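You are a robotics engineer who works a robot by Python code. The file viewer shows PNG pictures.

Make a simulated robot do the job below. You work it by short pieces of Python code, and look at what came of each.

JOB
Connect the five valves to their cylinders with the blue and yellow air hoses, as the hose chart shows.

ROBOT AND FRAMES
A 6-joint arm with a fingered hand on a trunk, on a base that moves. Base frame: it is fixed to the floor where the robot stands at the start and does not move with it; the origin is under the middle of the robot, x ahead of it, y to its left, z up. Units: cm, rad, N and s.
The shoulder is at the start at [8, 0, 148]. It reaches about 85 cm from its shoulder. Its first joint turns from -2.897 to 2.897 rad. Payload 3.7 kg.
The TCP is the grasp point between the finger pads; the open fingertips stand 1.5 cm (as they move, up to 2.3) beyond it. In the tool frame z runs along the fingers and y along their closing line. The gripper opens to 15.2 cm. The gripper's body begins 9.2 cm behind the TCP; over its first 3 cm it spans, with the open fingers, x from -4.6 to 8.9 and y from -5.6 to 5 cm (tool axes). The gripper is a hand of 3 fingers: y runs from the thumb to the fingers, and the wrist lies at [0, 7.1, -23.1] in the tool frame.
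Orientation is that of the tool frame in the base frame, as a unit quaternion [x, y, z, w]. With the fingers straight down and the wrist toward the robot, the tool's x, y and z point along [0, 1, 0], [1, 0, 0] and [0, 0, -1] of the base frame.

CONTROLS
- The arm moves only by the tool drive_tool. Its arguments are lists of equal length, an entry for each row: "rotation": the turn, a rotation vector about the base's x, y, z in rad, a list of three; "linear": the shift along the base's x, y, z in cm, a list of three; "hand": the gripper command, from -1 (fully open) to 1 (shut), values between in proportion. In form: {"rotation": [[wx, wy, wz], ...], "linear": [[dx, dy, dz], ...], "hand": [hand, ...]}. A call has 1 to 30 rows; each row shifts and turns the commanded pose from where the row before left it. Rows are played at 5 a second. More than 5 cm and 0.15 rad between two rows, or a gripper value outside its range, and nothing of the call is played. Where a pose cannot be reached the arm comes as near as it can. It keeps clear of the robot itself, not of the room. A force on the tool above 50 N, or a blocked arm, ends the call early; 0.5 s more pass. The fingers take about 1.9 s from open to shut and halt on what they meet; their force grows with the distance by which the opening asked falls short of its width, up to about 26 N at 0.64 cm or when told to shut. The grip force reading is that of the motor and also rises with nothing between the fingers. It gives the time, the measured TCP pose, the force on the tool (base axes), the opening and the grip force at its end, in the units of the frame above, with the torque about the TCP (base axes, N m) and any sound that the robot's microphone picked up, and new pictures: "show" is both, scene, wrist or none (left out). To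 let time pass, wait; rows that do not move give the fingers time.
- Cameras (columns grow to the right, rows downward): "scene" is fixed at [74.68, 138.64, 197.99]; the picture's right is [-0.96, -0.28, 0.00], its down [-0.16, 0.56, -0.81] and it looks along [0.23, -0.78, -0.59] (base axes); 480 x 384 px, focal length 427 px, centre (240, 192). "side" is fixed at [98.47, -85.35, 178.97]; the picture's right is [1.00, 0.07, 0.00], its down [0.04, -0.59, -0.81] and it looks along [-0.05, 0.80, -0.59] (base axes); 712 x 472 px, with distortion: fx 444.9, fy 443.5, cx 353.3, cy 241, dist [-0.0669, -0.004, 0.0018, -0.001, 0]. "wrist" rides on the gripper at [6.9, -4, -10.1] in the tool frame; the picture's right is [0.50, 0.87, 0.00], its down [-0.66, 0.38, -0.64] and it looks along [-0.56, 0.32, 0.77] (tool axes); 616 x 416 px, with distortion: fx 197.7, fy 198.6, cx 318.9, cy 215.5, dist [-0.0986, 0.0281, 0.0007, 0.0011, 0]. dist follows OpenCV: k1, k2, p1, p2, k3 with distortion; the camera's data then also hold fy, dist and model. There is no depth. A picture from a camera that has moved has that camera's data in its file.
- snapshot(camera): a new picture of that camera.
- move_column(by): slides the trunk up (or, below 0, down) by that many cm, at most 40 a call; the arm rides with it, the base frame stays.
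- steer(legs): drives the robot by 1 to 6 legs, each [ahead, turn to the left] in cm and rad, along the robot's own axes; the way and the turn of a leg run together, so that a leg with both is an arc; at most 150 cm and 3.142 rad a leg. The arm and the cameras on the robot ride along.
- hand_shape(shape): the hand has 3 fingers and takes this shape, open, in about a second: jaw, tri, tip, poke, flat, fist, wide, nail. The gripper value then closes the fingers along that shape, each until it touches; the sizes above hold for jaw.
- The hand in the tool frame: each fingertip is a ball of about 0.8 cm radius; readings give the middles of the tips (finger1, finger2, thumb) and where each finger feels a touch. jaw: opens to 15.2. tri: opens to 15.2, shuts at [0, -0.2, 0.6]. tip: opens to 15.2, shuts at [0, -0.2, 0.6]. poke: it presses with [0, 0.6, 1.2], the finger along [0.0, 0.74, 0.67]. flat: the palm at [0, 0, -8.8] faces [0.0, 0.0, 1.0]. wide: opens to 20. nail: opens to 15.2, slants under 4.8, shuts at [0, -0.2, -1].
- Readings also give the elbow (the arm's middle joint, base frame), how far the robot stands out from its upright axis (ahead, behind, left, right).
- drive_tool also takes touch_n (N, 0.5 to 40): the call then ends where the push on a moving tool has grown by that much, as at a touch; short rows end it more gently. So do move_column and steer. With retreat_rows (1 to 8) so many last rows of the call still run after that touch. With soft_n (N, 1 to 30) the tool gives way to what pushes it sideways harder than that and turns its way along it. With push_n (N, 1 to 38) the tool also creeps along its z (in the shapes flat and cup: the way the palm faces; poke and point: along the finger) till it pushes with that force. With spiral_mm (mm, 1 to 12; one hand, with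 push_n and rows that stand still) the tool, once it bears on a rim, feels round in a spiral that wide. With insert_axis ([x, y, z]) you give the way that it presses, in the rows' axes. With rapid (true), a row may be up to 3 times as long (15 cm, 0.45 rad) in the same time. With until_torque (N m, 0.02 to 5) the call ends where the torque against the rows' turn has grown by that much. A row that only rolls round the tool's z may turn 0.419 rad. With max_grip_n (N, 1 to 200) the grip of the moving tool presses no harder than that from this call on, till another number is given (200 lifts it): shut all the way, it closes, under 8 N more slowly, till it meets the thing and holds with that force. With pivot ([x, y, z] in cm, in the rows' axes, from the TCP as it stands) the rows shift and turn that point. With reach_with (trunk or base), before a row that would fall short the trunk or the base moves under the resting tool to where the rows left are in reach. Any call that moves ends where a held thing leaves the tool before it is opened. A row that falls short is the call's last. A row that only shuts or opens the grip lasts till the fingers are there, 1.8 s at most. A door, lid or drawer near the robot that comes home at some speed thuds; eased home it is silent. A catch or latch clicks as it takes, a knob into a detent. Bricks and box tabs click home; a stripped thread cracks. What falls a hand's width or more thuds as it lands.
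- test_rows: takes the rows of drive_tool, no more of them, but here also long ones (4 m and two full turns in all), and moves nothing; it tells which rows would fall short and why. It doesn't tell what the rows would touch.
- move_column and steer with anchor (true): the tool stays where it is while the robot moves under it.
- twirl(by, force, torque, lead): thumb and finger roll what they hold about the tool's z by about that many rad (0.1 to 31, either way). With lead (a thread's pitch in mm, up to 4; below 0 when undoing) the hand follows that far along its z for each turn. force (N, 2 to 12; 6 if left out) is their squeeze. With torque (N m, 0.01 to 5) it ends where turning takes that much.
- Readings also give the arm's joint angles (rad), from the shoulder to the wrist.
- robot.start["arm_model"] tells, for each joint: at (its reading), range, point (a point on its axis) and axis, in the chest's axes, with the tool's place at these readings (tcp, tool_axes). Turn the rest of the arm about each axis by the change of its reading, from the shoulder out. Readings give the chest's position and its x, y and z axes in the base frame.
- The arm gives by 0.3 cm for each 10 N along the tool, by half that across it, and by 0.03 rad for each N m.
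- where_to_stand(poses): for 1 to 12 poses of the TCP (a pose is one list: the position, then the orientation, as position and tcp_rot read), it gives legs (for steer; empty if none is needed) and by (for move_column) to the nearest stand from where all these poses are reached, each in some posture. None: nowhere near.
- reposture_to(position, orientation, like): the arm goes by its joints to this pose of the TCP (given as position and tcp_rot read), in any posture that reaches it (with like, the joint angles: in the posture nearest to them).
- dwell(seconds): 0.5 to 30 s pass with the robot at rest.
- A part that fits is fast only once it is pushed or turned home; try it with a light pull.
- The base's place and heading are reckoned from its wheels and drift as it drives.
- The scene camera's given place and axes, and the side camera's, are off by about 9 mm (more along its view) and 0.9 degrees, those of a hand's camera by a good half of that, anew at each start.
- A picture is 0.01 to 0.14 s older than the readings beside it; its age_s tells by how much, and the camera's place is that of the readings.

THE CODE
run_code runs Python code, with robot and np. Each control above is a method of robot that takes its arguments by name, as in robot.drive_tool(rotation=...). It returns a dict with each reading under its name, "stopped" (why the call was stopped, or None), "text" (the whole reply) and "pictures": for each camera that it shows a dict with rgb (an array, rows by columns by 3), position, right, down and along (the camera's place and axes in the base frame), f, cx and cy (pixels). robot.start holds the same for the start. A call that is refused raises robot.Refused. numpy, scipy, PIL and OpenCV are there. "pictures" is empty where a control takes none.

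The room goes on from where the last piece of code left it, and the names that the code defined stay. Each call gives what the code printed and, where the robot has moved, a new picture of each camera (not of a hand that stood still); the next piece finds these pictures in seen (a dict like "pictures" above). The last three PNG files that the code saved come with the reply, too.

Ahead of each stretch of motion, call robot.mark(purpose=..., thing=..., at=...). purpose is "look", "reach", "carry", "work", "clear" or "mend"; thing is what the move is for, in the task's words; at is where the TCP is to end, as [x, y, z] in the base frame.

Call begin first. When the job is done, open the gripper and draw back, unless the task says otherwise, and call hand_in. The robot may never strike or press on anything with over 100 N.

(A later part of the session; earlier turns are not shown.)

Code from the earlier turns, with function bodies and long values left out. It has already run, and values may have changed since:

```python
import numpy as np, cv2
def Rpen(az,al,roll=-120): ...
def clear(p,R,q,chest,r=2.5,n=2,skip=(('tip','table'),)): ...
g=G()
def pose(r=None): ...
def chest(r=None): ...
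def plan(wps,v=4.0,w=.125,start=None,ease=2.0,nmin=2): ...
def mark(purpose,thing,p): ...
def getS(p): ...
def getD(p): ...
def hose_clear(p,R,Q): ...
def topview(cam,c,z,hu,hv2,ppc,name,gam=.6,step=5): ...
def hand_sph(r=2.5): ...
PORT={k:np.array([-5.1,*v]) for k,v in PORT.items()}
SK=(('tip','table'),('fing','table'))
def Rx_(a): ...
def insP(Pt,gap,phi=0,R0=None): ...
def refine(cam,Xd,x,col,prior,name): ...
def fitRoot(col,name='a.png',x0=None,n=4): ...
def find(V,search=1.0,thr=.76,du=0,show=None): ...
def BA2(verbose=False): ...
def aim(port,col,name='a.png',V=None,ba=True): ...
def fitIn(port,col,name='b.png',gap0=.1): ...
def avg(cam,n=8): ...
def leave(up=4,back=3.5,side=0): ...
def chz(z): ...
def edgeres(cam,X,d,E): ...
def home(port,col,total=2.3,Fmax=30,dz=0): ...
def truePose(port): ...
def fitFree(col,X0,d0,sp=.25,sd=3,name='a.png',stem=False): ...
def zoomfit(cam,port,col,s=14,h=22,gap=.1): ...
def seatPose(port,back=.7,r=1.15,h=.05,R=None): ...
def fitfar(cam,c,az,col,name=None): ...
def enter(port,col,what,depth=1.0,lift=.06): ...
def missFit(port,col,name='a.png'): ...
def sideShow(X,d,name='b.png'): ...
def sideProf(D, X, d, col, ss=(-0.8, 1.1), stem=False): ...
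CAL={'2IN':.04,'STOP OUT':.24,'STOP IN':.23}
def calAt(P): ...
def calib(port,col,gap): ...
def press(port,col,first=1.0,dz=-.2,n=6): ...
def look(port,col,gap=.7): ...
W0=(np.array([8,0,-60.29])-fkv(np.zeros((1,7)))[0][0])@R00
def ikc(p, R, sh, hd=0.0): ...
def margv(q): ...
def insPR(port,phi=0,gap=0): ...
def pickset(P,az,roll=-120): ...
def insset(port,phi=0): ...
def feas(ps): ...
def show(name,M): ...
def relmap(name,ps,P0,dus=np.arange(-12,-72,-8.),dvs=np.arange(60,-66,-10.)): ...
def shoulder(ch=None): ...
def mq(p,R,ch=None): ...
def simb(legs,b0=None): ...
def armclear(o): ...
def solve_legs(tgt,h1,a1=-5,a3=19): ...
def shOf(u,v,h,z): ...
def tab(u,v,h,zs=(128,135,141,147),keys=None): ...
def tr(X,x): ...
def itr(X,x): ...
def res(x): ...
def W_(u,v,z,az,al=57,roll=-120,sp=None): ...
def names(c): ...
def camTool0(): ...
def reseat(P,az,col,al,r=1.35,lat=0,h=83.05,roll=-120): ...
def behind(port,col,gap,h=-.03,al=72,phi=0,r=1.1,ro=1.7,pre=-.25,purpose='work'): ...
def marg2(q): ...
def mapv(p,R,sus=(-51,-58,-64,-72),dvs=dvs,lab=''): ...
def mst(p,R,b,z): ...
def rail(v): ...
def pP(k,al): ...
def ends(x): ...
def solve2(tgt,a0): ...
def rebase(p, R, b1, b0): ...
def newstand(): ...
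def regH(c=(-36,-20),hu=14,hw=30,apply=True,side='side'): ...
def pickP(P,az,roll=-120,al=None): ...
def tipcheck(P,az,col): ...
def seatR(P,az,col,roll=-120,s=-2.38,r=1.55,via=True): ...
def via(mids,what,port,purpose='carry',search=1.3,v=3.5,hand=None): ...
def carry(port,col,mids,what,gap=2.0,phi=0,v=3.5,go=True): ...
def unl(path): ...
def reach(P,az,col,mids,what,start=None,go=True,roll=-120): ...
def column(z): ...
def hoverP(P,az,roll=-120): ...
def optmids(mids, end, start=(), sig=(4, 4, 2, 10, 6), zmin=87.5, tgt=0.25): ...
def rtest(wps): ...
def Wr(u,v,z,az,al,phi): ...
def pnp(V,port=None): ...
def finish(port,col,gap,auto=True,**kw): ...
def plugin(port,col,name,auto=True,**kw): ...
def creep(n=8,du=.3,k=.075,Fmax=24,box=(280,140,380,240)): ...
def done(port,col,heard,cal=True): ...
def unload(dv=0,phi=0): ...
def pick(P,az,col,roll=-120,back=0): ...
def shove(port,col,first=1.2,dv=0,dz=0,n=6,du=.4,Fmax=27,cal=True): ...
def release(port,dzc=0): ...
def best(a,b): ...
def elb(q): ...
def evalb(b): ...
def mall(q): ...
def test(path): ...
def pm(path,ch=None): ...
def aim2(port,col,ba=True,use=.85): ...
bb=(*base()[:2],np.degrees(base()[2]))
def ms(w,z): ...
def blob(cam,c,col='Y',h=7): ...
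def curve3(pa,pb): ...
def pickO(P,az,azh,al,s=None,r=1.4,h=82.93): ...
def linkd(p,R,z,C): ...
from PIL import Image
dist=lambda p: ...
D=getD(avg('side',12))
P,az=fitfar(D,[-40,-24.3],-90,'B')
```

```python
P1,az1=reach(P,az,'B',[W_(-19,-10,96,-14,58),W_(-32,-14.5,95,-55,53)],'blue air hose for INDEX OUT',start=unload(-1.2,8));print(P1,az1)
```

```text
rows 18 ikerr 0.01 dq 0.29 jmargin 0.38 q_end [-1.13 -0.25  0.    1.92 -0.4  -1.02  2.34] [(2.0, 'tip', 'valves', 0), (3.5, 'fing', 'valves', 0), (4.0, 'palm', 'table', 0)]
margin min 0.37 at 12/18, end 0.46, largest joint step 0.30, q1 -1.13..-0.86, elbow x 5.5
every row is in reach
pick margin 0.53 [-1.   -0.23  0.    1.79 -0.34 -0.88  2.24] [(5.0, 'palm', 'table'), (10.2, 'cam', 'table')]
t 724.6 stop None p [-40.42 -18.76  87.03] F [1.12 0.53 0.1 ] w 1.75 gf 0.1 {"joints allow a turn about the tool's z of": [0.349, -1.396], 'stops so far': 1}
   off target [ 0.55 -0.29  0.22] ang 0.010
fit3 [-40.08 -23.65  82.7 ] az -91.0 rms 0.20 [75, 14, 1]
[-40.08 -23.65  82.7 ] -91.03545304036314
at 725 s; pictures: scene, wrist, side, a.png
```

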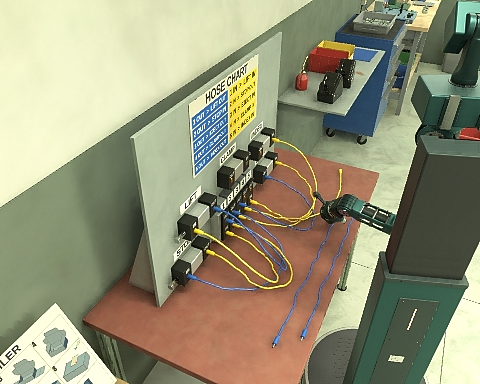

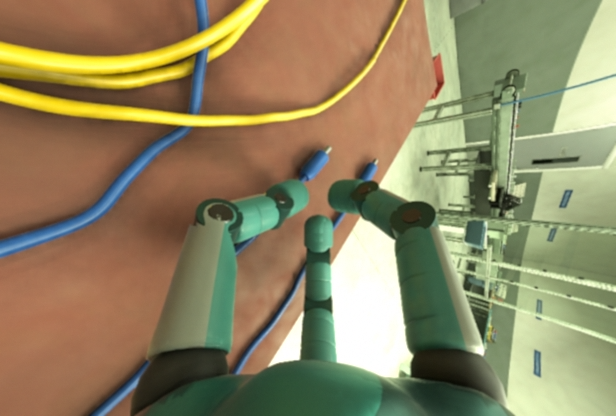

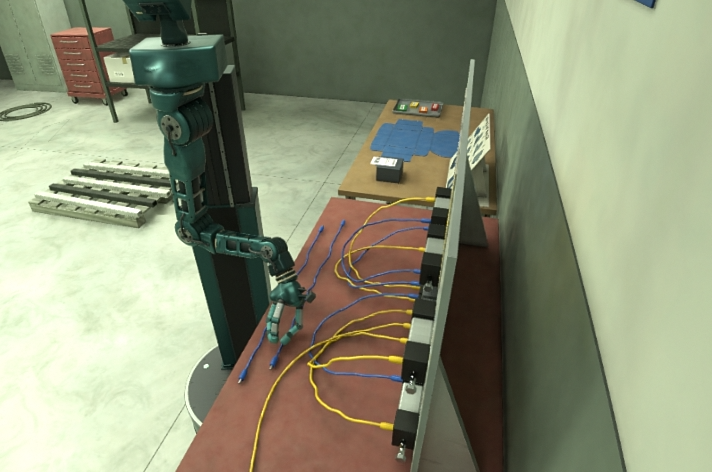

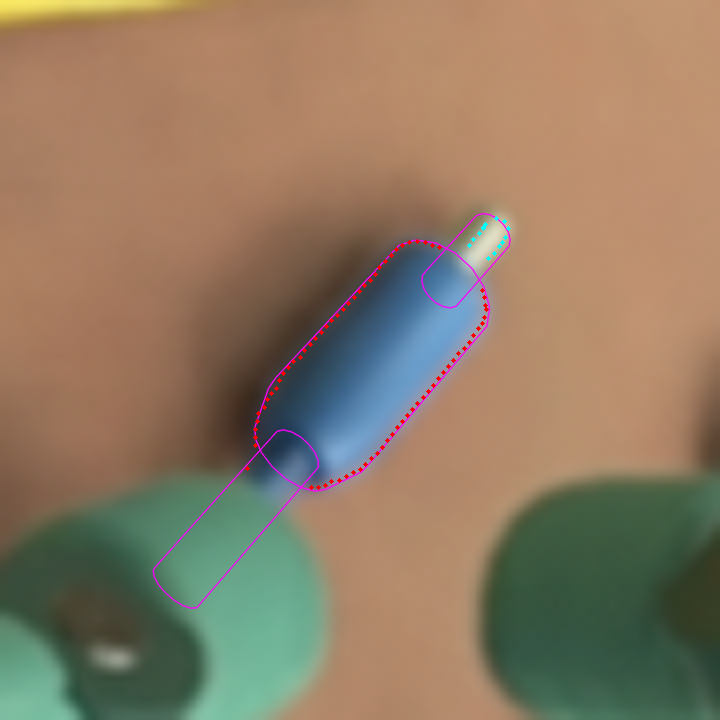

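```python
okp=pick(P1,az1,'B')
print(okp)
def dry(mids,port,z,phi=0):
    pi_,Ri=insP(PORT[port],2,phi);p0,R0=pose();dz=z-chest()[0][2]
    path=plan(list(mids)+[(pi_+[-1,0,1.2],Ri,2.5),(pi_,Ri,1.3)],v=3.5,w=.125,start=(p0+[0,0,dz],R0));P_=np.array(path[0]);q=ikc(P_,np.array(path[1]),shOf(*bb,z),np.radians(bb[2]));print(mall(q).round(2),np.abs(np.diff(q,axis=0)).max().round(2))
if okp:
    mids=[W_(-35,-20,99,-62,58),W_(-24,-20.5,106,-22,60)]
    dry(mids,'INDEX OUT',147)
```

```text
rows 6 ikerr 0.01 dq 0.04 jmargin 0.65 q_end [-0.99 -0.23  0.    1.79 -0.34 -0.88  2.24] [(5.1, 'palm', 'table', 6), (10.3, 'cam', 'table', 6), (10.3, 'flange', 'table', 6)]
   r [1.51 1.58 1.47] z [0.6  0.59 0.63] touch [None, None, [-0.45, -1.59, 1.51]]
fit3 [-39.95 -23.57  82.7 ] az -90.4 rms 0.29 [55, 18, 17]
pinch s -2.42 lat 0.06 h [82.94 82.9 ]
t 728.8 stop None p [-39.82 -21.1   83.89] F [-0.2   1.49  5.4 ] w 0.0 gf 4.8 {'mean force': [0.04, 1.31, 5.09], 'touch': [[0.23, 0.21, 1.37], None, None], "joints allow a turn about the tool's z of": [0.349, -1.92], 'stops so far': 1}
[[0.58, 0.28, 0.64], [-0.92, 0.5, 0.71], [-0.04, -1.06, 0.59]] [83.99 83.01 83.09]
t 730.1 stop None p [-39.82 -21.09  84.67] F [-0.98 -0.2  -0.2 ] w 0.0 gf 5.5 {"joints allow a turn about the tool's z of": [0.349, -1.745], 'stops so far': 1}
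[[0.54, 0.33, 0.65], [-0.92, 0.5, 0.71], [-0.02, -0.87, 0.69]]
root: ahead 0.96 lat -0.06 up -0.12 yaw 1.9 pitch 2.7 rms 0.19 [51, 15, 0] tip [2.01 1.16 4.91]
(array([0.65, 0.48, 2.78]), array([0.52, 0.26, 0.81])) 0.1889179994888016
True
[0.46 0.45 0.41 0.38 0.35 0.33 0.33 0.35 0.42 0.5  0.55 0.48 0.4  0.33 0.28 0.26 0.28 0.31 0.32] 0.21
at 730 s; pictures: scene, wrist, side, b.png, a.png
```

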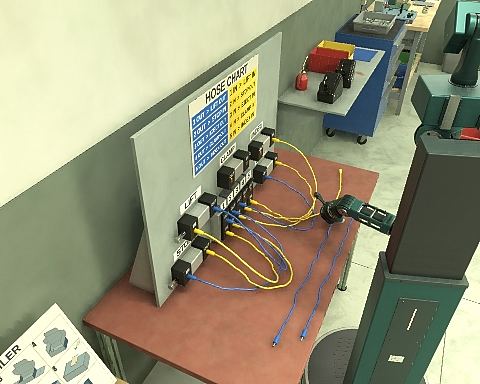

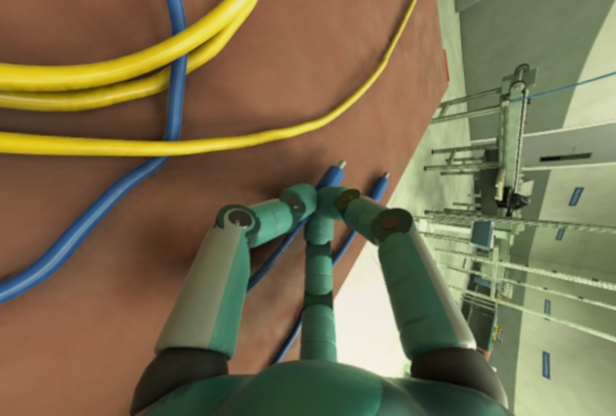

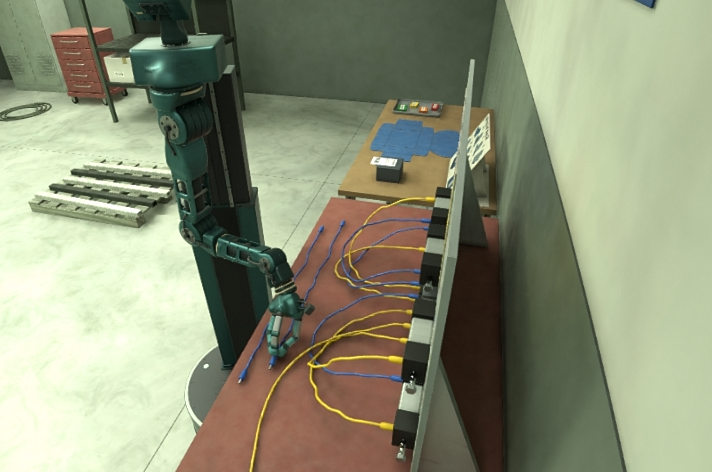

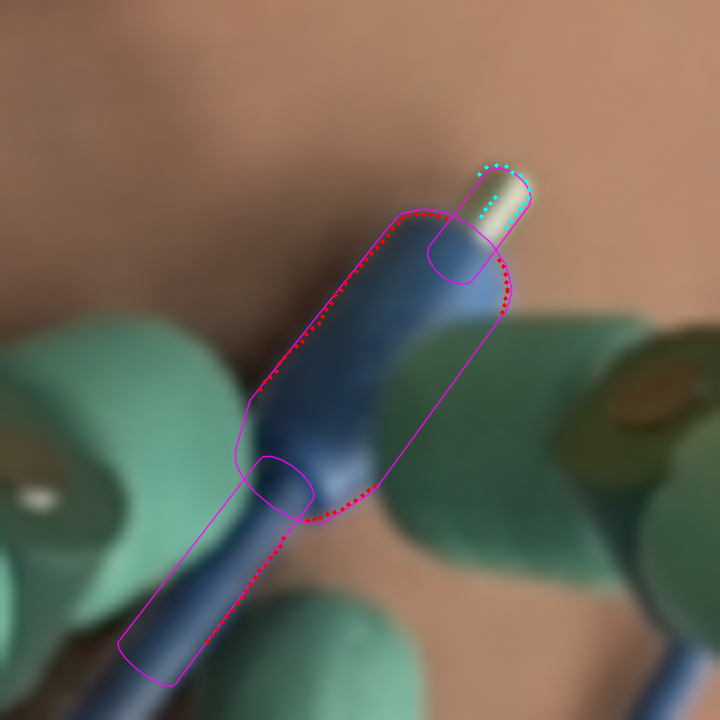

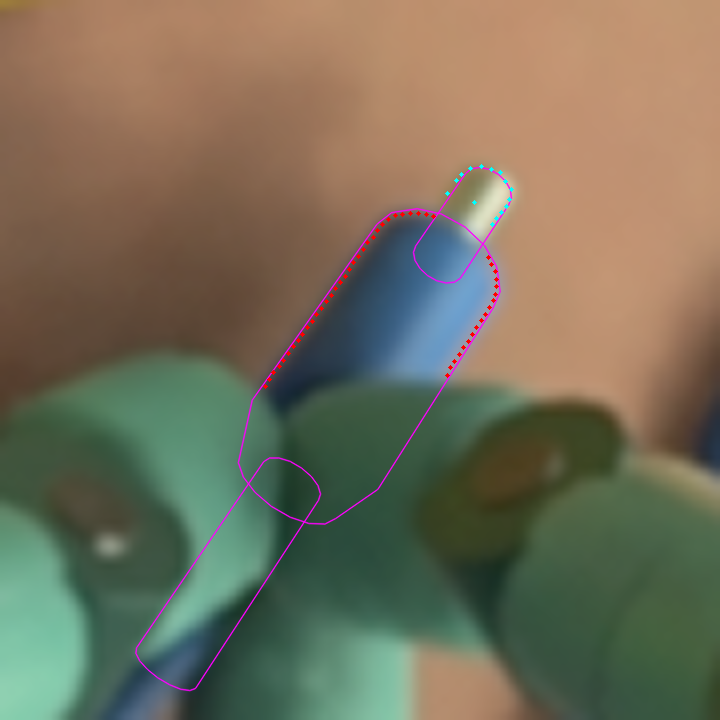

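```python
mark('carry','blue air hose for INDEX OUT',insP(PORT['INDEX OUT'],2)[0]);column(147.2)
via([W_(-35,-19.5,100,-62,58),W_(-23,-20.3,106.5,-20,60)],'blue air hose for INDEX OUT','INDEX OUT');fitRoot('B');print(g.plug,g.rms)
if g.rms<.3: carry('INDEX OUT','B',[],'blue air hose for INDEX OUT',v=3)
```

```text
chest [-69.7   7.1 146.9] [-39.77 -21.1   92.73] None
rows 13 ikerr 0.00 dq 0.19 jmargin 0.44 q_end [-0.58  0.08  0.    1.92  0.75 -1.57  0.58] [(13.9, 'palm', 'table', 0), (15.8, 'tip', 'INDEX', 13), (16.8, 'fing', 'INDEX', 13)]
margin min 0.43 at 13/13, end 0.43, largest joint step 0.19, q1 -1.02..-0.58, elbow x 3.8
every row is in reach
t 734.8 stop None p [-23.09 -20.28 106.5 ] F [-0.2  -0.04 -0.8 ] w 0.0 gf 5.7 {"joints allow a turn about the tool's z of": [2.094, -3.84], 'stops so far': 1}
   off target [-0.09  0.02 -0.  ] ang 0.004
['5OUT', 'INDEX OUT'] [0.  0.1] [0.02 0.11 0.12]
root: ahead 1.01 lat -0.06 up -0.10 yaw -1.5 pitch 2.3 rms 0.29 [51, 15, 0] tip [1.92 1.38 4.96]
(array([0.64, 0.57, 2.83]), array([0.49, 0.31, 0.82])) 0.29251838637870187
rows 8 ikerr 0.00 dq 0.14 jmargin 0.23 q_end [-0.63  0.52  0.    1.29  0.8  -1.72  0.28] [(5.3, 'tip', 'INDEX', 8), (6.0, 'fing', 'INDEX', 8), (7.2, 'tip', 'CLAMP', 8)]
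margin min 0.22 at 5/8, end 0.28, largest joint step 0.14, q1 -0.63..-0.58, elbow x 14.2
every row is in reach
t 737.3 stop None p [-12.49 -20.25 106.  ] F [-0.31  0.04 -0.7 ] w 0.0 gf 5.6 {"joints allow a turn about the tool's z of": [2.443, -3.316], 'stops so far': 1}
   off target [0.05 0.05 0.15] ang 0.007
[[0.54, 0.33, 0.65], [-0.92, 0.5, 0.71], [-0.02, -0.87, 0.69]]
root: ahead 1.16 lat -0.03 up -0.20 yaw -4.1 pitch 2.9 rms 0.48 [47, 15, 0] tip [1.86 1.53 5.11]
['4OUT', '5OUT', 'INDEX OUT'] [0.1 0.1 0. ] shift [ 0.06  0.07 -0.06] tip [ -7.16 -20.53 104.96] dir [ 1.   -0.05  0.01] to hole [ 2.06  0.16 -0.07]
side: body -0.22 (143) stem -0.05 (180) cal -0.07 -> -0.10 True
=> e [1.97 0.21 0.01] dir [ 1.   -0.05 -0.  ]
at 737 s; pictures: scene, wrist, side, a.png, b.png
```

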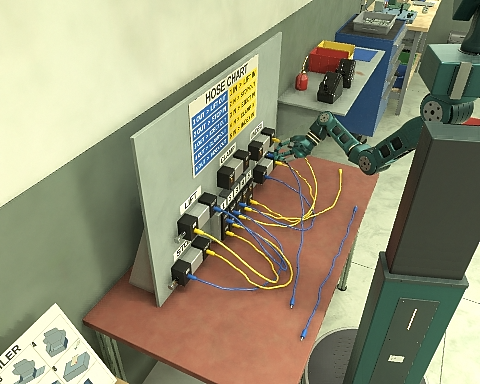

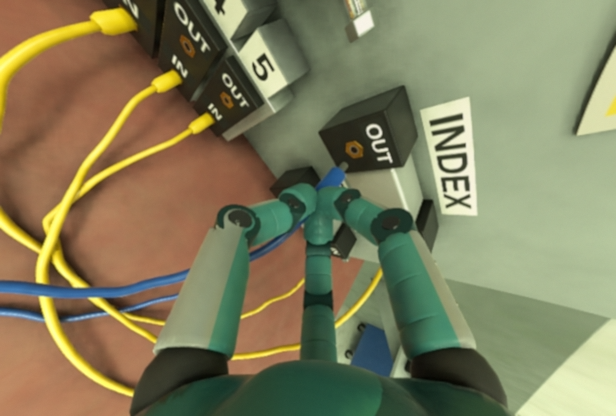

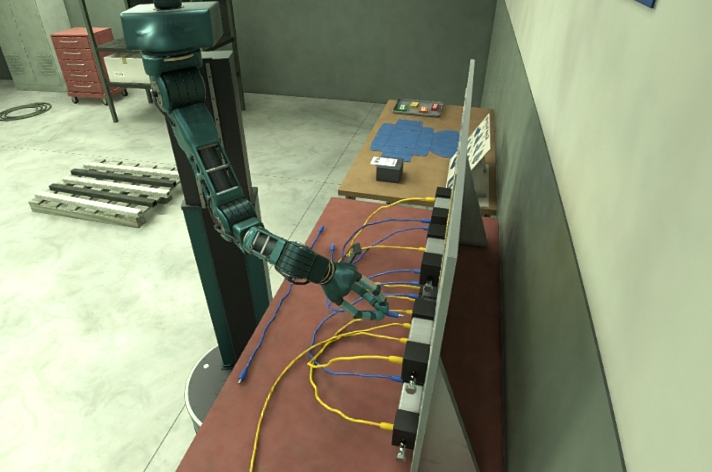

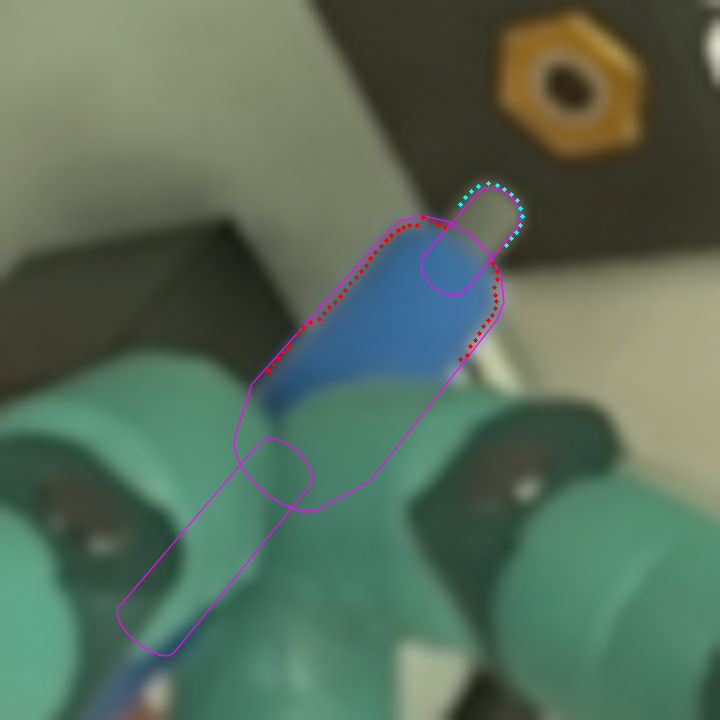

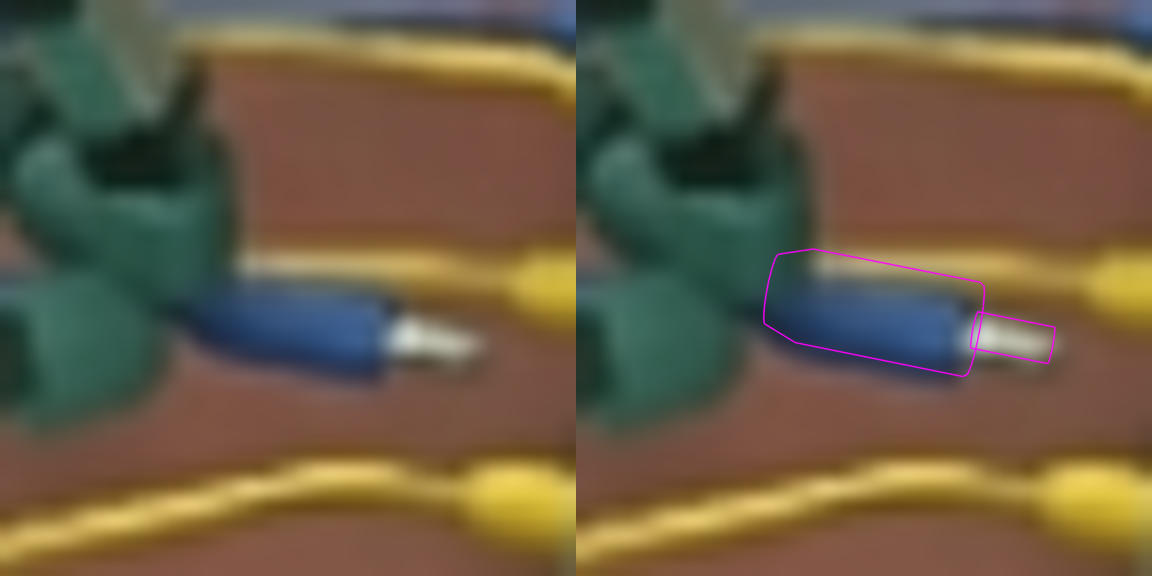

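```python
g.e=np.array([2.04,.17,-.05]);g.dd=np.array([1,-.03,.005]);g.dd/=np.linalg.norm(g.dd)
plugin('INDEX OUT','B','blue air hose',al=71)
```

```text
entered F [-4.3  0.2 -0.3] None [[0.54, 0.33, 0.65], [-0.92, 0.5, 0.71], [-0.02, -0.87, 0.69]]
front gap 0.72 [-0.05  0.03] [ 2.6 -0.7] 2
step [-0.1  -0.16 -0.71] turn [ 0.   -0.3  -0.06] (0.58, array([-0.62,  0.47,  0.  ,  1.17,  0.96, -1.42, -0.01]))
[(1.5, 'tip', 'INDEX'), (2.9, 'fing', 'INDEX'), (4.4, 'tip', 'CLAMP')]
[-4.8  -0.09  0.54] [-1.   0.7 -0.1] 2.0 [[0.71, 0.41, 0.52], [-0.94, 0.59, 0.62], [0.02, -1.19, 0.64]]
free fit [-0.07 -0.03 -0.08] [ 0.6 -0.5]
tips rel. rear [[-0.48, -0.08, 1.0], [-0.81, -1.08, -0.29], [-0.82, 0.95, -0.37]] dir [ 1.    0.01 -0.01] rear-port [-3.79 -0.04 -0.06] side -0.19 (143) cal -0.07
not pushed yet [-0.82 -0.06 -0.33]
at 744 s; pictures: scene, wrist, side, a.png, c.png
```

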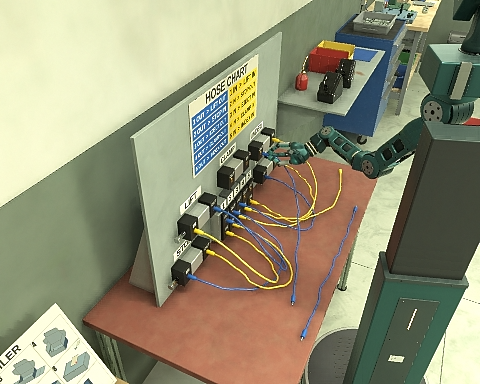

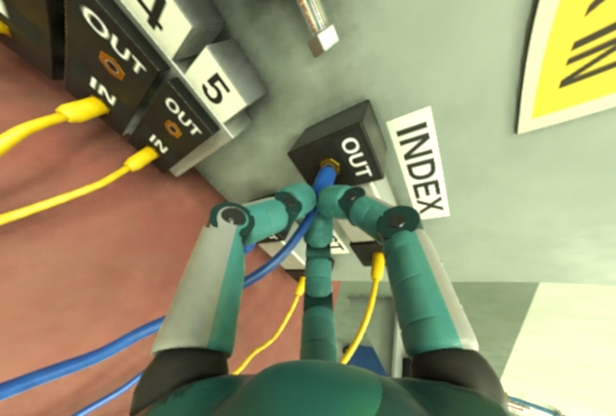

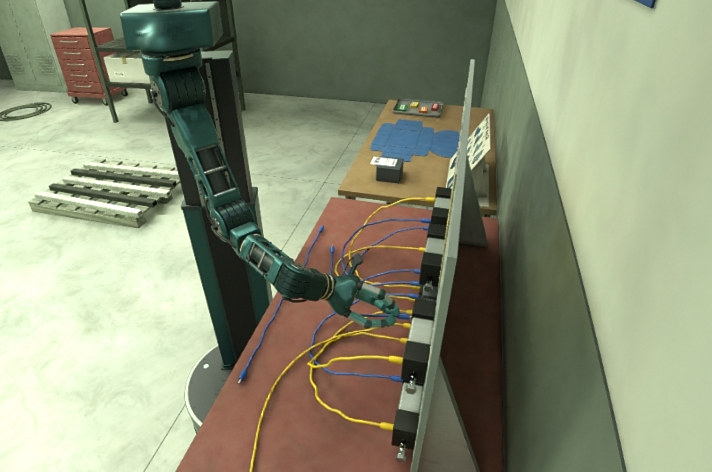

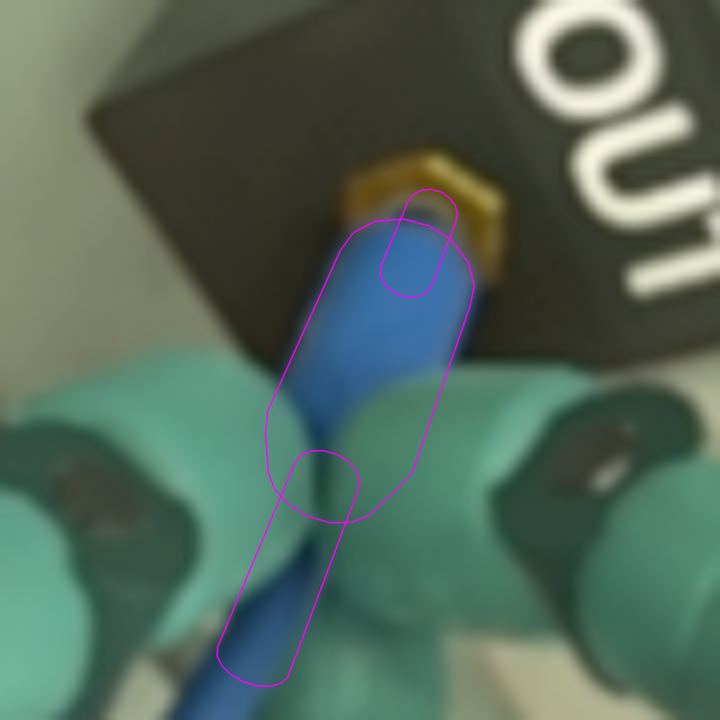

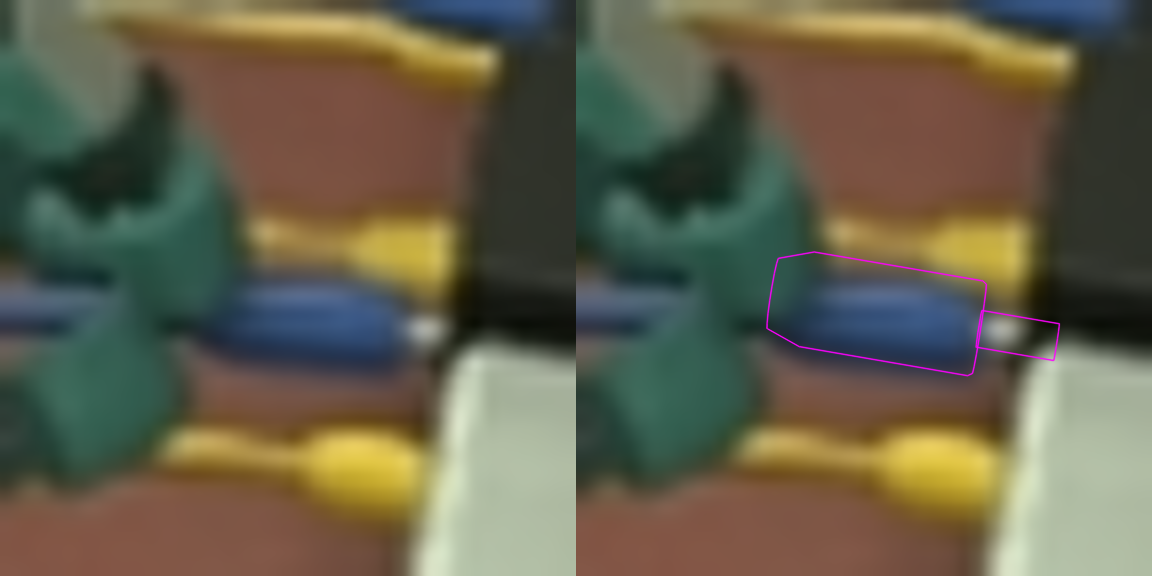

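```python
shove('INDEX OUT','B',first=1.15,dv=.04,dz=.12)
```

```text
[ -9.28 -20.47 105.59] [-13.4   0.3   0.3] 5.3 [[0.71, 0.41, 0.52], [-0.99, 0.61, 0.5], [0.03, -1.16, 0.63]] [True, True, True] None None
[ -8.83 -20.26 105.6 ] [-14.6   1.1   0.7] 4.8 [[0.71, 0.41, 0.52], [-0.99, 0.61, 0.5], [0.03, -1.16, 0.63]] [True, True, True] snap None
front gap 0.21 [-0.02  0.02] [ 0.1 -0.3] 2
side offset in hole -0.24 (164), predicted -0.07
LATCHED INDEX OUT 16 ['1IN', '1OUT', '2IN', '2OUT', '3IN', '3OUT', '4IN', '5IN', 'EJECT IN', 'EJECT OUT', 'INDEX IN', 'INDEX OUT', 'LIFT IN', 'LIFT OUT', 'STOP IN', 'STOP OUT']
at 746 s; pictures: scene, wrist, side, b.png
```

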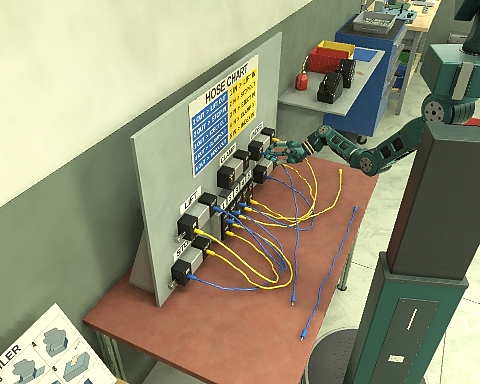

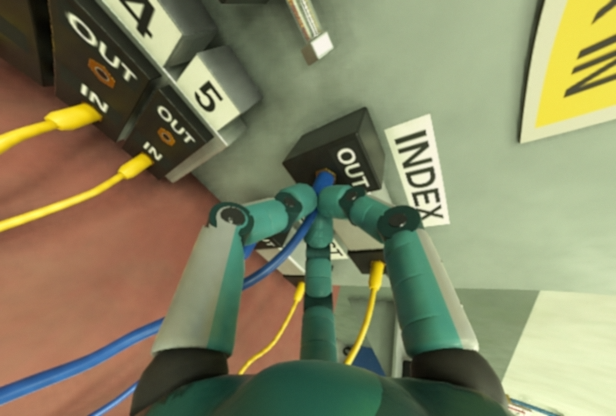

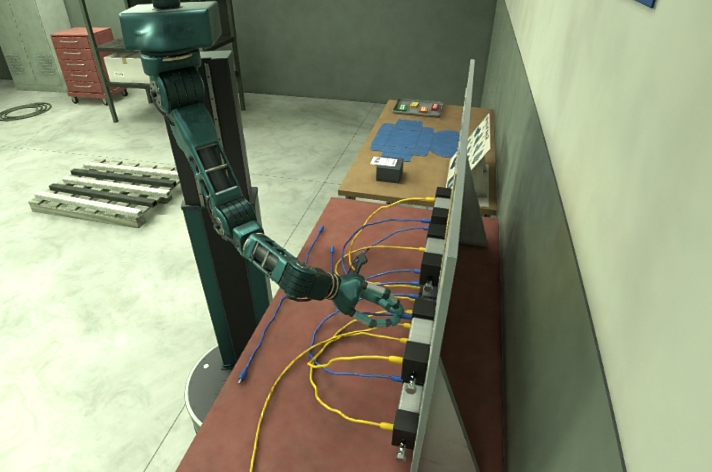

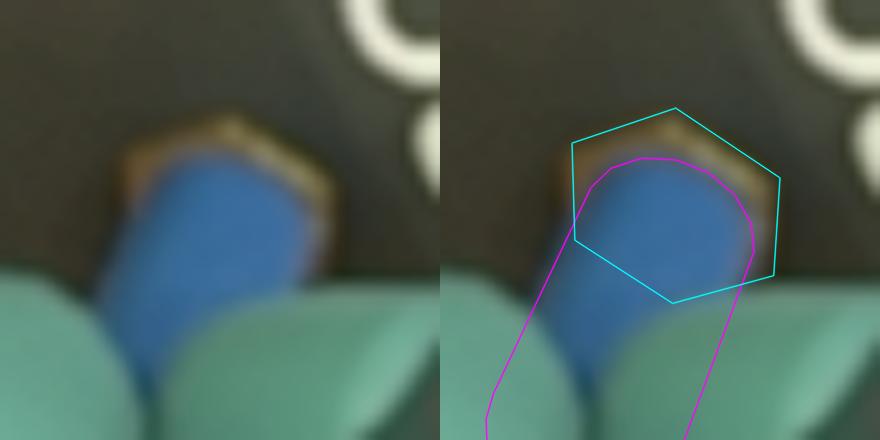

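```python
CAL.pop('INDEX OUT',None)
D=getD(avg('side',12));S=getS(avg('scene',16));topview(S,(-35,20),82.5,16,30,20,'a.png');topview(D,(-35,20),82.5,16,30,20,'b.png')
Image.fromarray(S['rgb'].astype(np.uint8)[190:350,200:400]).resize((1200,960),Image.BICUBIC).save('c.png')
```

```text
at 746 s; pictures: a.png, b.png, c.png
```

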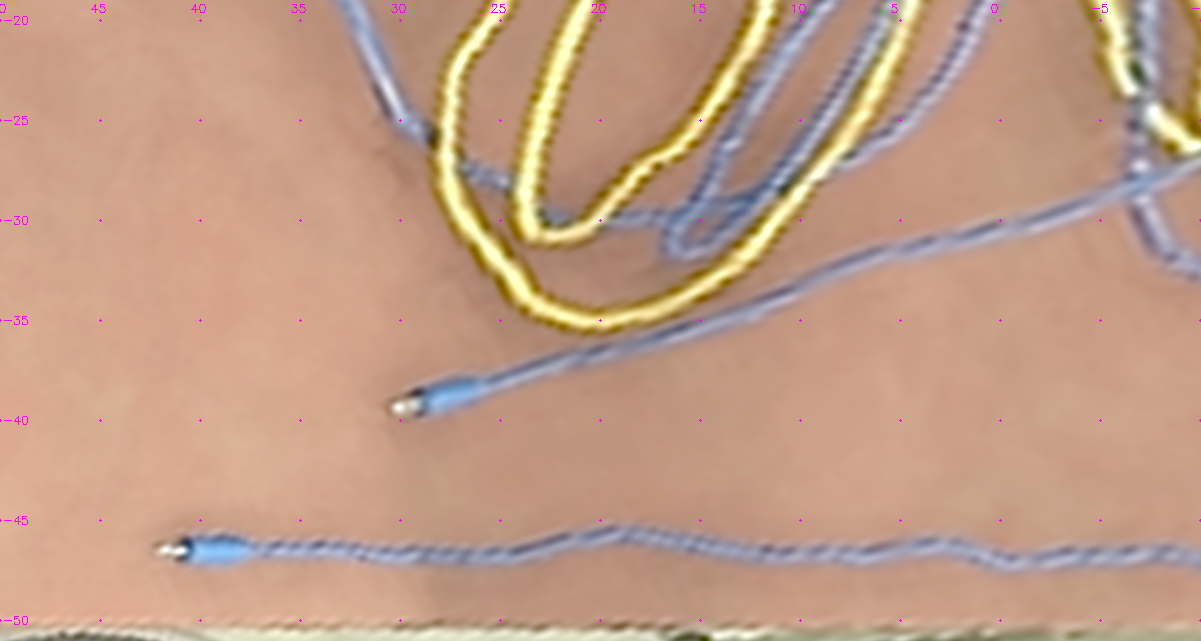

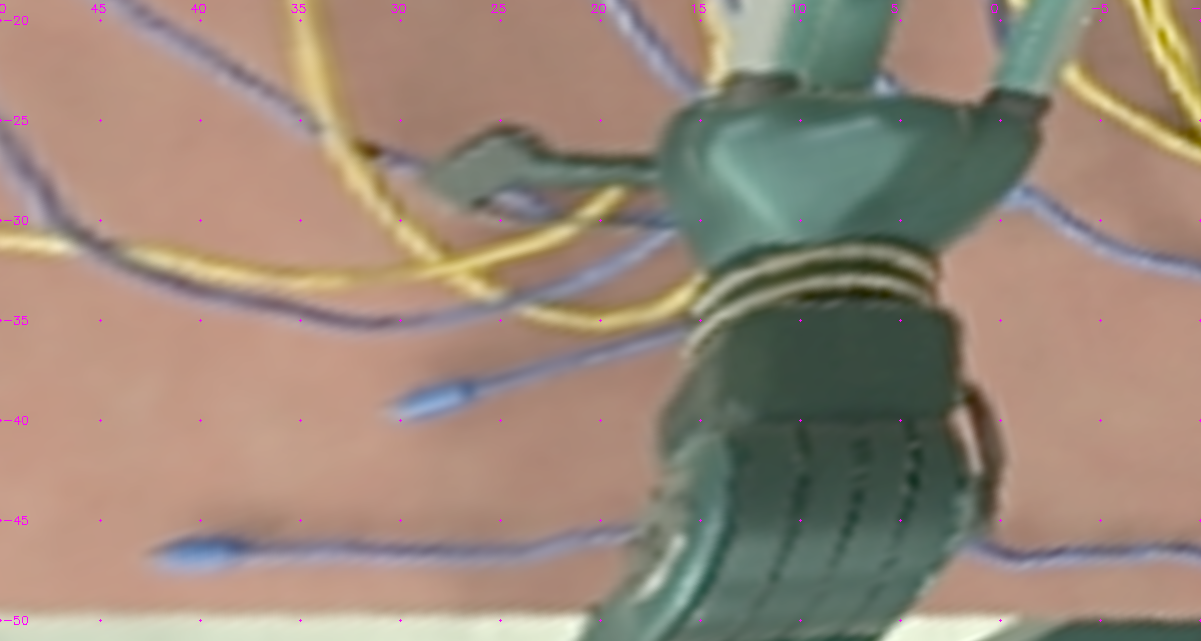

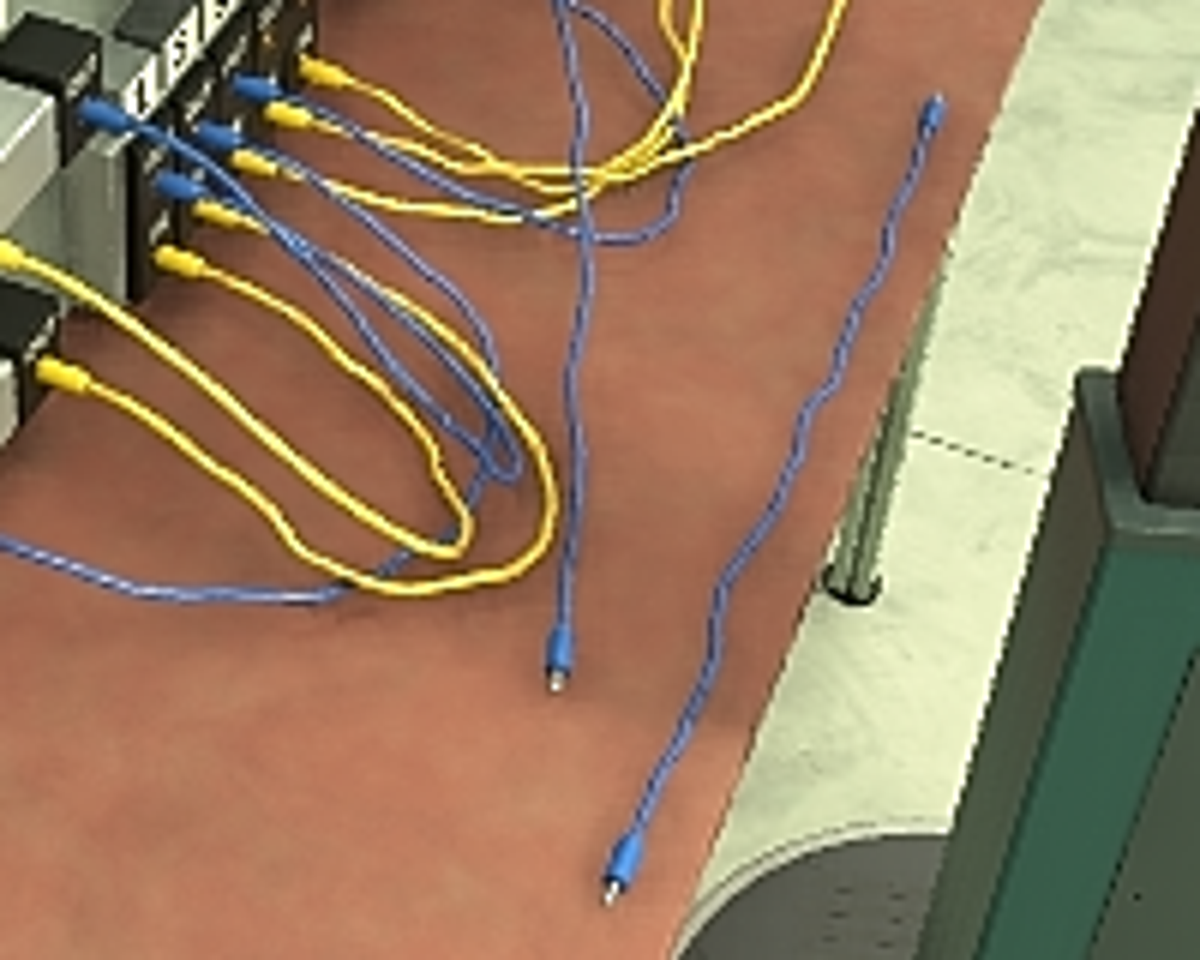

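```python
P,az=fitfar(S,[-38.8,27.7],104,'B');g.al=48;g.hb=3.6
for z in (141,143,145,147):
    pp,RR=pickP(P,az);ph,Rh=hoverP(P,az);q=ikc(pp,RR,shOf(*bb,z),np.radians(bb[2]));print(z,ms((pp,RR),z),ms((ph,Rh),z)[0],np.round(elb(q),1),ms(pP('5OUT',71),z)[0],ms(insP(PORT['5OUT'],2),z)[0])
for w in [(-18,-14,111,8,60),(-24,-2,109,30,56),(-31,12,103,65,52),(-37,21,94,95,48)]: print(w,ms(W_(*w),147))
print('wrist',(pp+RR@W0).round(1),'cam',(pp+RR@np.array([6.9,-4,-10.1])).round(1),'palm',(pp+RR@np.array([0,0,-11])).round(1))
S_=S
Image.fromarray(D['rgb'].astype(np.uint8)[180:330,300:460]).resize((1280,1200),Image.BICUBIC).save('a.png')
```

```text
far fit [-38.65  27.21] az 106
141 ('0.05', array([-1.55,  0.4 ,  0.  ,  0.95,  0.41, -1.95, -0.71])) -0.11 [ 8.3 16.6] 0.82 0.47
143 ('0.15', array([-1.55,  0.44,  0.  ,  0.81,  0.4 , -1.85, -0.76])) -0.02 [ 8.3 17.7] 0.71 0.52
145 ('0.28', array([-1.55,  0.51,  0.  ,  0.6 ,  0.39, -1.72, -0.81])) 0.07 [ 8.4 19.6] 0.57 0.58
147 ('-0.10', array([-1.55,  0.64,  0.  ,  0.2 ,  0.38, -1.51, -0.9 ])) 0.18 [ 8.4 23.2] 0.39 0.65
(-18, -14, 111, 8, 60) ('0.10', array([-0.63,  0.34,  0.  ,  1.74,  0.92, -1.9 ,  0.38]))
(-24, -2, 109, 30, 56) ('-0.13', array([-0.78,  0.22,  0.  ,  1.88,  0.95, -2.13,  0.29]))
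(-31, 12, 103, 65, 52) ('-0.26', array([-1.1 ,  0.19,  0.  ,  1.74,  0.8 , -2.26, -0.08]))
(-37, 21, 94, 95, 48) ('-0.14', array([-1.43,  0.26,  0.  ,  1.33,  0.5 , -2.14, -0.53]))
wrist [-28.1  12.4 101.9] cam [-43.3  18.4  93.6] palm [-35.8  17.1  91.2]
at 746 s; pictures: a.png
```

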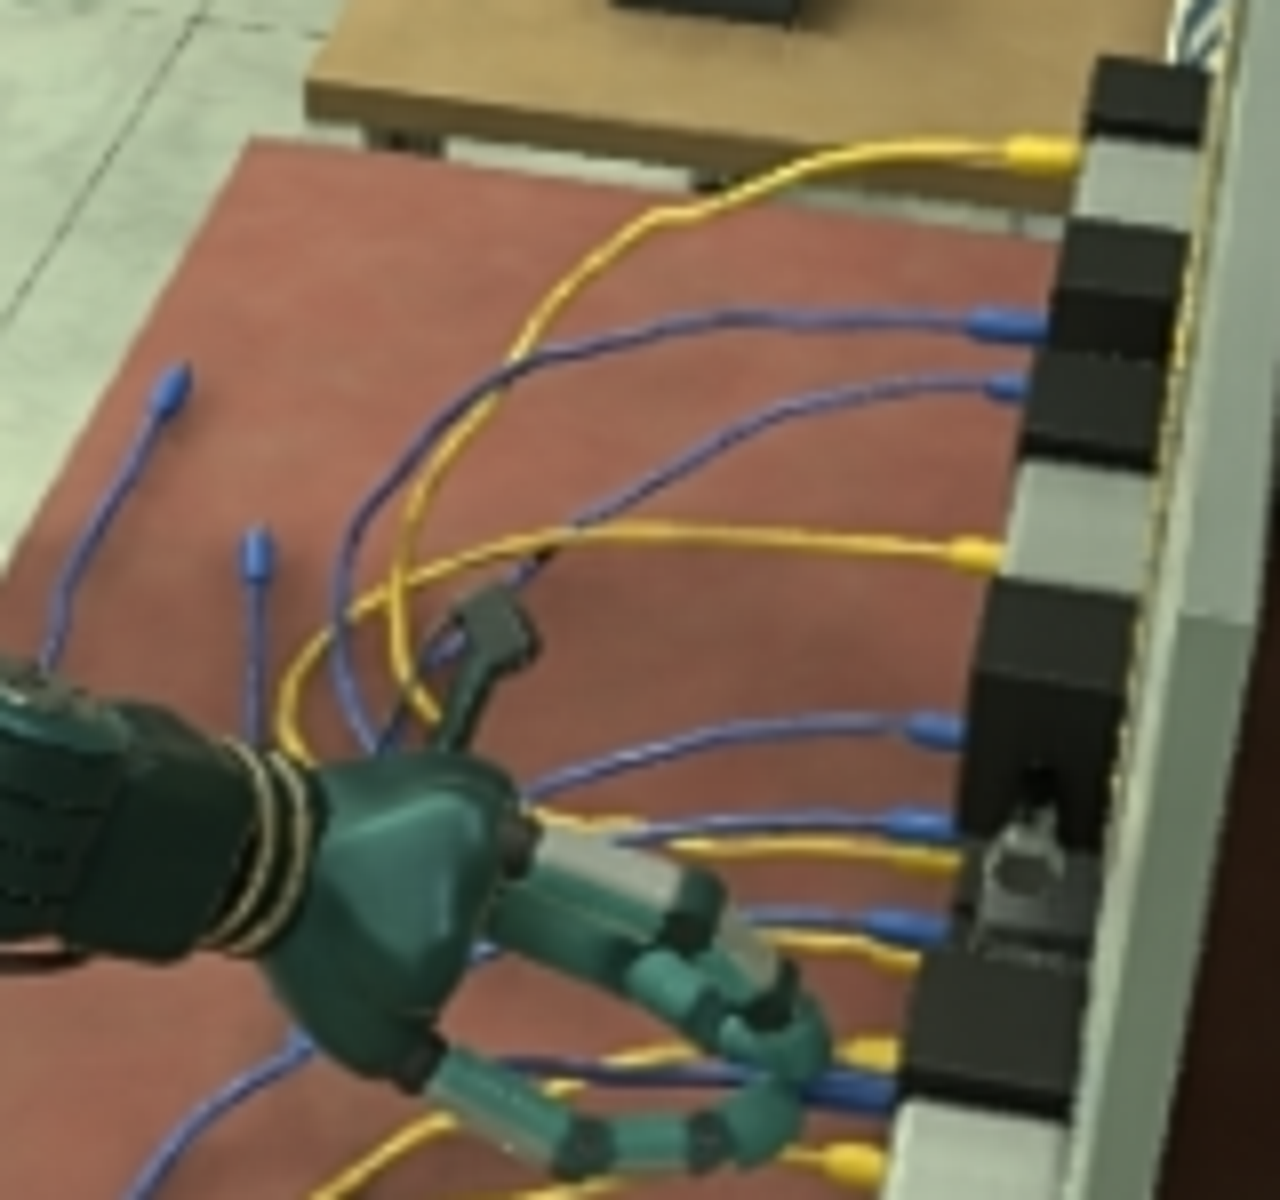

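```python
pa=np.array([(960,322),(750,318),(520,365),(400,460),(345,560),(335,650),(375,745)])/8+[300,180]-.5
pb=np.array([(110,115),(220,175),(300,255),(380,370),(450,430),(500,475),(520,460),(480,400),(380,305),(280,230),(200,190)])/6+[200,190]-.5
LO=curve3(pa,pb);print(LO.round(1))
t=np.linspace(0,len(LO)-1,40);LOd=np.c_[[np.interp(t,np.arange(len(LO)),LO[:,i]) for i in range(3)]].T
sp=hand_sph(1.6);print(type(sp),len(sp), sp[0] if not isinstance(sp,np.ndarray) else sp.shape)
for azh in (106,98,92):
  for al in (48,52,56):
    pp,RR=pickO(P,az,azh,al);ph=pp-3.2*RR[:,2]+[0,0,g.hz]
    print(azh,al,[(z,ms((pp,RR),z)[0],ms((ph,RR),z)[0]) for z in (143,145,146.8)],linkd(pp,RR,145,LOd),hose_clear(pp,RR,LOd))
```

```text
[[ -8.5  20.8 104.8]
 [-16.8  22.4 102.5]
 [-26.1  22.9  98.5]
 [-30.6  21.7  93.8]
 [-32.9  21.2  88.7]
 [-32.5  18.1  86.3]
 [-29.9  14.6  84.5]]
<class 'numpy.ndarray'> 19 (19, 4)
Traceback (most recent call last):
  File "code295", line 9, in <module>
    print(azh,al,[(z,ms((pp,RR),z)[0],ms((ph,RR),z)[0]) for z in (143,145,146.8)],linkd(pp,RR,145,LOd),hose_clear(pp,RR,LOd))
                                                                                                       ~~~~~~~~~~^^^^^^^^^^^
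  File "code43", line 10, in hose_clear
    h,el=hangv(p,R);P=np.stack([h+[0,0,k] for k in(0,8,20,32)],1)
         ~~~~~^^^^^
  File "code42", line 15, in hangv
    d=R@HD;el=np.arcsin(np.clip(d[:,2],-1,1));off=np.interp(el,[-1.57,-1,-.5,0,.5,1,1.57],[0,5.5,10,13,14.3,14.3,12])
                                ~^^^^^
IndexError: too many indices for array: array is 1-dimensional, but 2 were indexed
at 746 s; pictures: none, as the robot has not moved
```

```python
print(sp.round(1))
def hd(p,R,C,r=1.6):
    s=hand_sph(r);X=p+s[:,:3]@R.T;d=np.linalg.norm(X[:,None]-C[None],axis=2).min(1)-s[:,3]-.3;return round(float(d.min()),1),int(d.argmin())
for azh in (106,98,92,86):
  for al in (48,52,56):
    pp,RR=pickO(P,az,azh,al);ph=pp-3.2*RR[:,2]+[0,0,g.hz]
    print(azh,al,[(z,ms((pp,RR),z)[0],ms((ph,RR),z)[0]) for z in (143,145,146.8)],hd(pp,RR,LOd),hd(ph,RR,LOd))
```

```text
[[  1.4   0.8   0.6   0.8]
 [  2.6   1.5  -1.5   0.9]
 [  4.2   2.4  -4.5   1. ]
 [  3.8   2.2  -7.    1.1]
 [  3.2   1.8 -10.2   1.4]
 [ -1.4   0.8   0.6   0.8]
 [ -2.6   1.5  -1.5   0.9]
 [ -4.2   2.4  -4.5   1. ]
 [ -3.8   2.2  -7.    1.1]
 [ -3.2   1.8 -10.2   1.4]
 [  0.   -1.6   0.6   0.8]
 [  0.   -3.   -1.5   0.9]
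 [  0.   -4.9  -4.5   1. ]
 [  0.   -4.4  -7.    1.1]
 [  0.   -3.7 -10.2   1.4]
 [  0.    0.  -12.    4.4]
 [  7.2  -4.2 -10.9   1.8]
 [  0.    2.5 -17.7   3.8]
 [  0.    7.1 -23.1   4.6]]
106 48 [(143, '0.15', '-0.01'), (145, '0.28', '0.09'), (146.8, '-0.09', '0.19')] (-1.0, 8) (-0.3, 7)
106 52 [(143, '0.19', '0.03'), (145, '0.10', '0.14'), (146.8, '-0.14', '0.25')] (-0.7, 8) (-0.5, 7)
106 56 [(143, '0.25', '0.08'), (145, '-0.11', '0.21'), (146.8, '-0.20', '-0.09')] (-0.4, 8) (-0.5, 7)
98 48 [(143, '0.14', '-0.01'), (145, '0.24', '0.08'), (146.8, '0.32', '0.16')] (-0.7, 8) (-0.2, 7)
98 52 [(143, '0.18', '0.03'), (145, '0.28', '0.11'), (146.8, '0.16', '0.20')] (-0.6, 8) (-0.5, 7)
98 56 [(143, '0.21', '0.06'), (145, '0.29', '0.15'), (146.8, '-0.09', '0.26')] (-0.5, 8) (-0.8, 7)
92 48 [(143, '0.16', '0.01'), (145, '0.24', '0.09'), (146.8, '0.34', '0.16')] (0.0, 8) (0.4, 7)
92 52 [(143, '0.19', '0.04'), (145, '0.28', '0.12'), (146.8, '0.38', '0.20')] (0.1, 8) (0.2, 7)
92 56 [(143, '0.22', '0.07'), (145, '0.31', '0.16'), (146.8, '0.26', '0.24')] (0.2, 8) (0.1, 7)
86 48 [(143, '0.18', '0.04'), (145, '0.26', '0.11'), (146.8, '0.34', '0.18')] (0.8, 8) (1.1, 7)
86 52 [(143, '0.21', '0.07'), (145, '0.29', '0.14'), (146.8, '0.38', '0.21')] (0.8, 8) (1.0, 7)
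86 56 [(143, '0.24', '0.10'), (145, '0.33', '0.18'), (146.8, '0.42', '0.25')] (1.0, 8) (1.0, 7)
at 746 s; pictures: none, as the robot has not moved
```

```python
YC=np.array([(-29,27.5),(-32,25.5),(-34,23.5),(-35,20),(-34.3,16.5),(-32,12.5)],float);t=np.linspace(0,5,40);YCd=np.c_[np.interp(t,np.arange(6),YC[:,0]),np.interp(t,np.arange(6),YC[:,1]),np.full(40,82.4)]
for al in (48,50,52,54): print(al,hd(*pickO(P,az,91,al),YCd))
for p in [(-20,-14,109),(-28,-3,104),(-36,9,98),(-40,19,91)]:
    for a in ((0,15,30) if p[0]>-25 else (20,40,60) if p[0]>-30 else (50,65,80) if p[0]>-38 else (75,85,92)):
        print(p,a,[(al,ms(W_(*p,a,al),146.8)[0]) for al in (52,60,68,76)])
```

```text
48 (0.6, 6)
50 (0.5, 6)
52 (0.5, 6)
54 (0.4, 6)
(-20, -14, 109) 0 [(52, '0.08'), (60, '0.20'), (68, '0.33'), (76, '0.46')]
(-20, -14, 109) 15 [(52, '-0.09'), (60, '0.01'), (68, '0.11'), (76, '0.20')]
(-20, -14, 109) 30 [(52, '-0.22'), (60, '-0.14'), (68, '-0.07'), (76, '-0.00')]
(-28, -3, 104) 20 [(52, '-0.02'), (60, '0.08'), (68, '0.18'), (76, '0.26')]
(-28, -3, 104) 40 [(52, '-0.25'), (60, '-0.18'), (68, '-0.11'), (76, '-0.05')]
(-28, -3, 104) 60 [(52, '-0.40'), (60, '-0.35'), (68, '-0.29'), (76, '-0.25')]
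(-36, 9, 98) 50 [(52, '-0.08'), (60, '-0.01'), (68, '0.04'), (76, '0.08')]
(-36, 9, 98) 65 [(52, '-0.23'), (60, '-0.18'), (68, '-0.14'), (76, '-0.10')]
(-36, 9, 98) 80 [(52, '-0.34'), (60, '-0.29'), (68, '-0.25'), (76, '-0.21')]
(-40, 19, 91) 75 [(52, '0.07'), (60, '0.12'), (68, '0.16'), (76, '0.19')]
(-40, 19, 91) 85 [(52, '-0.02'), (60, '0.03'), (68, '0.07'), (76, '0.12')]
(-40, 19, 91) 92 [(52, '-0.06'), (60, '-0.01'), (68, '0.04'), (76, '0.10')]
at 746 s; pictures: none, as the robot has not moved
```

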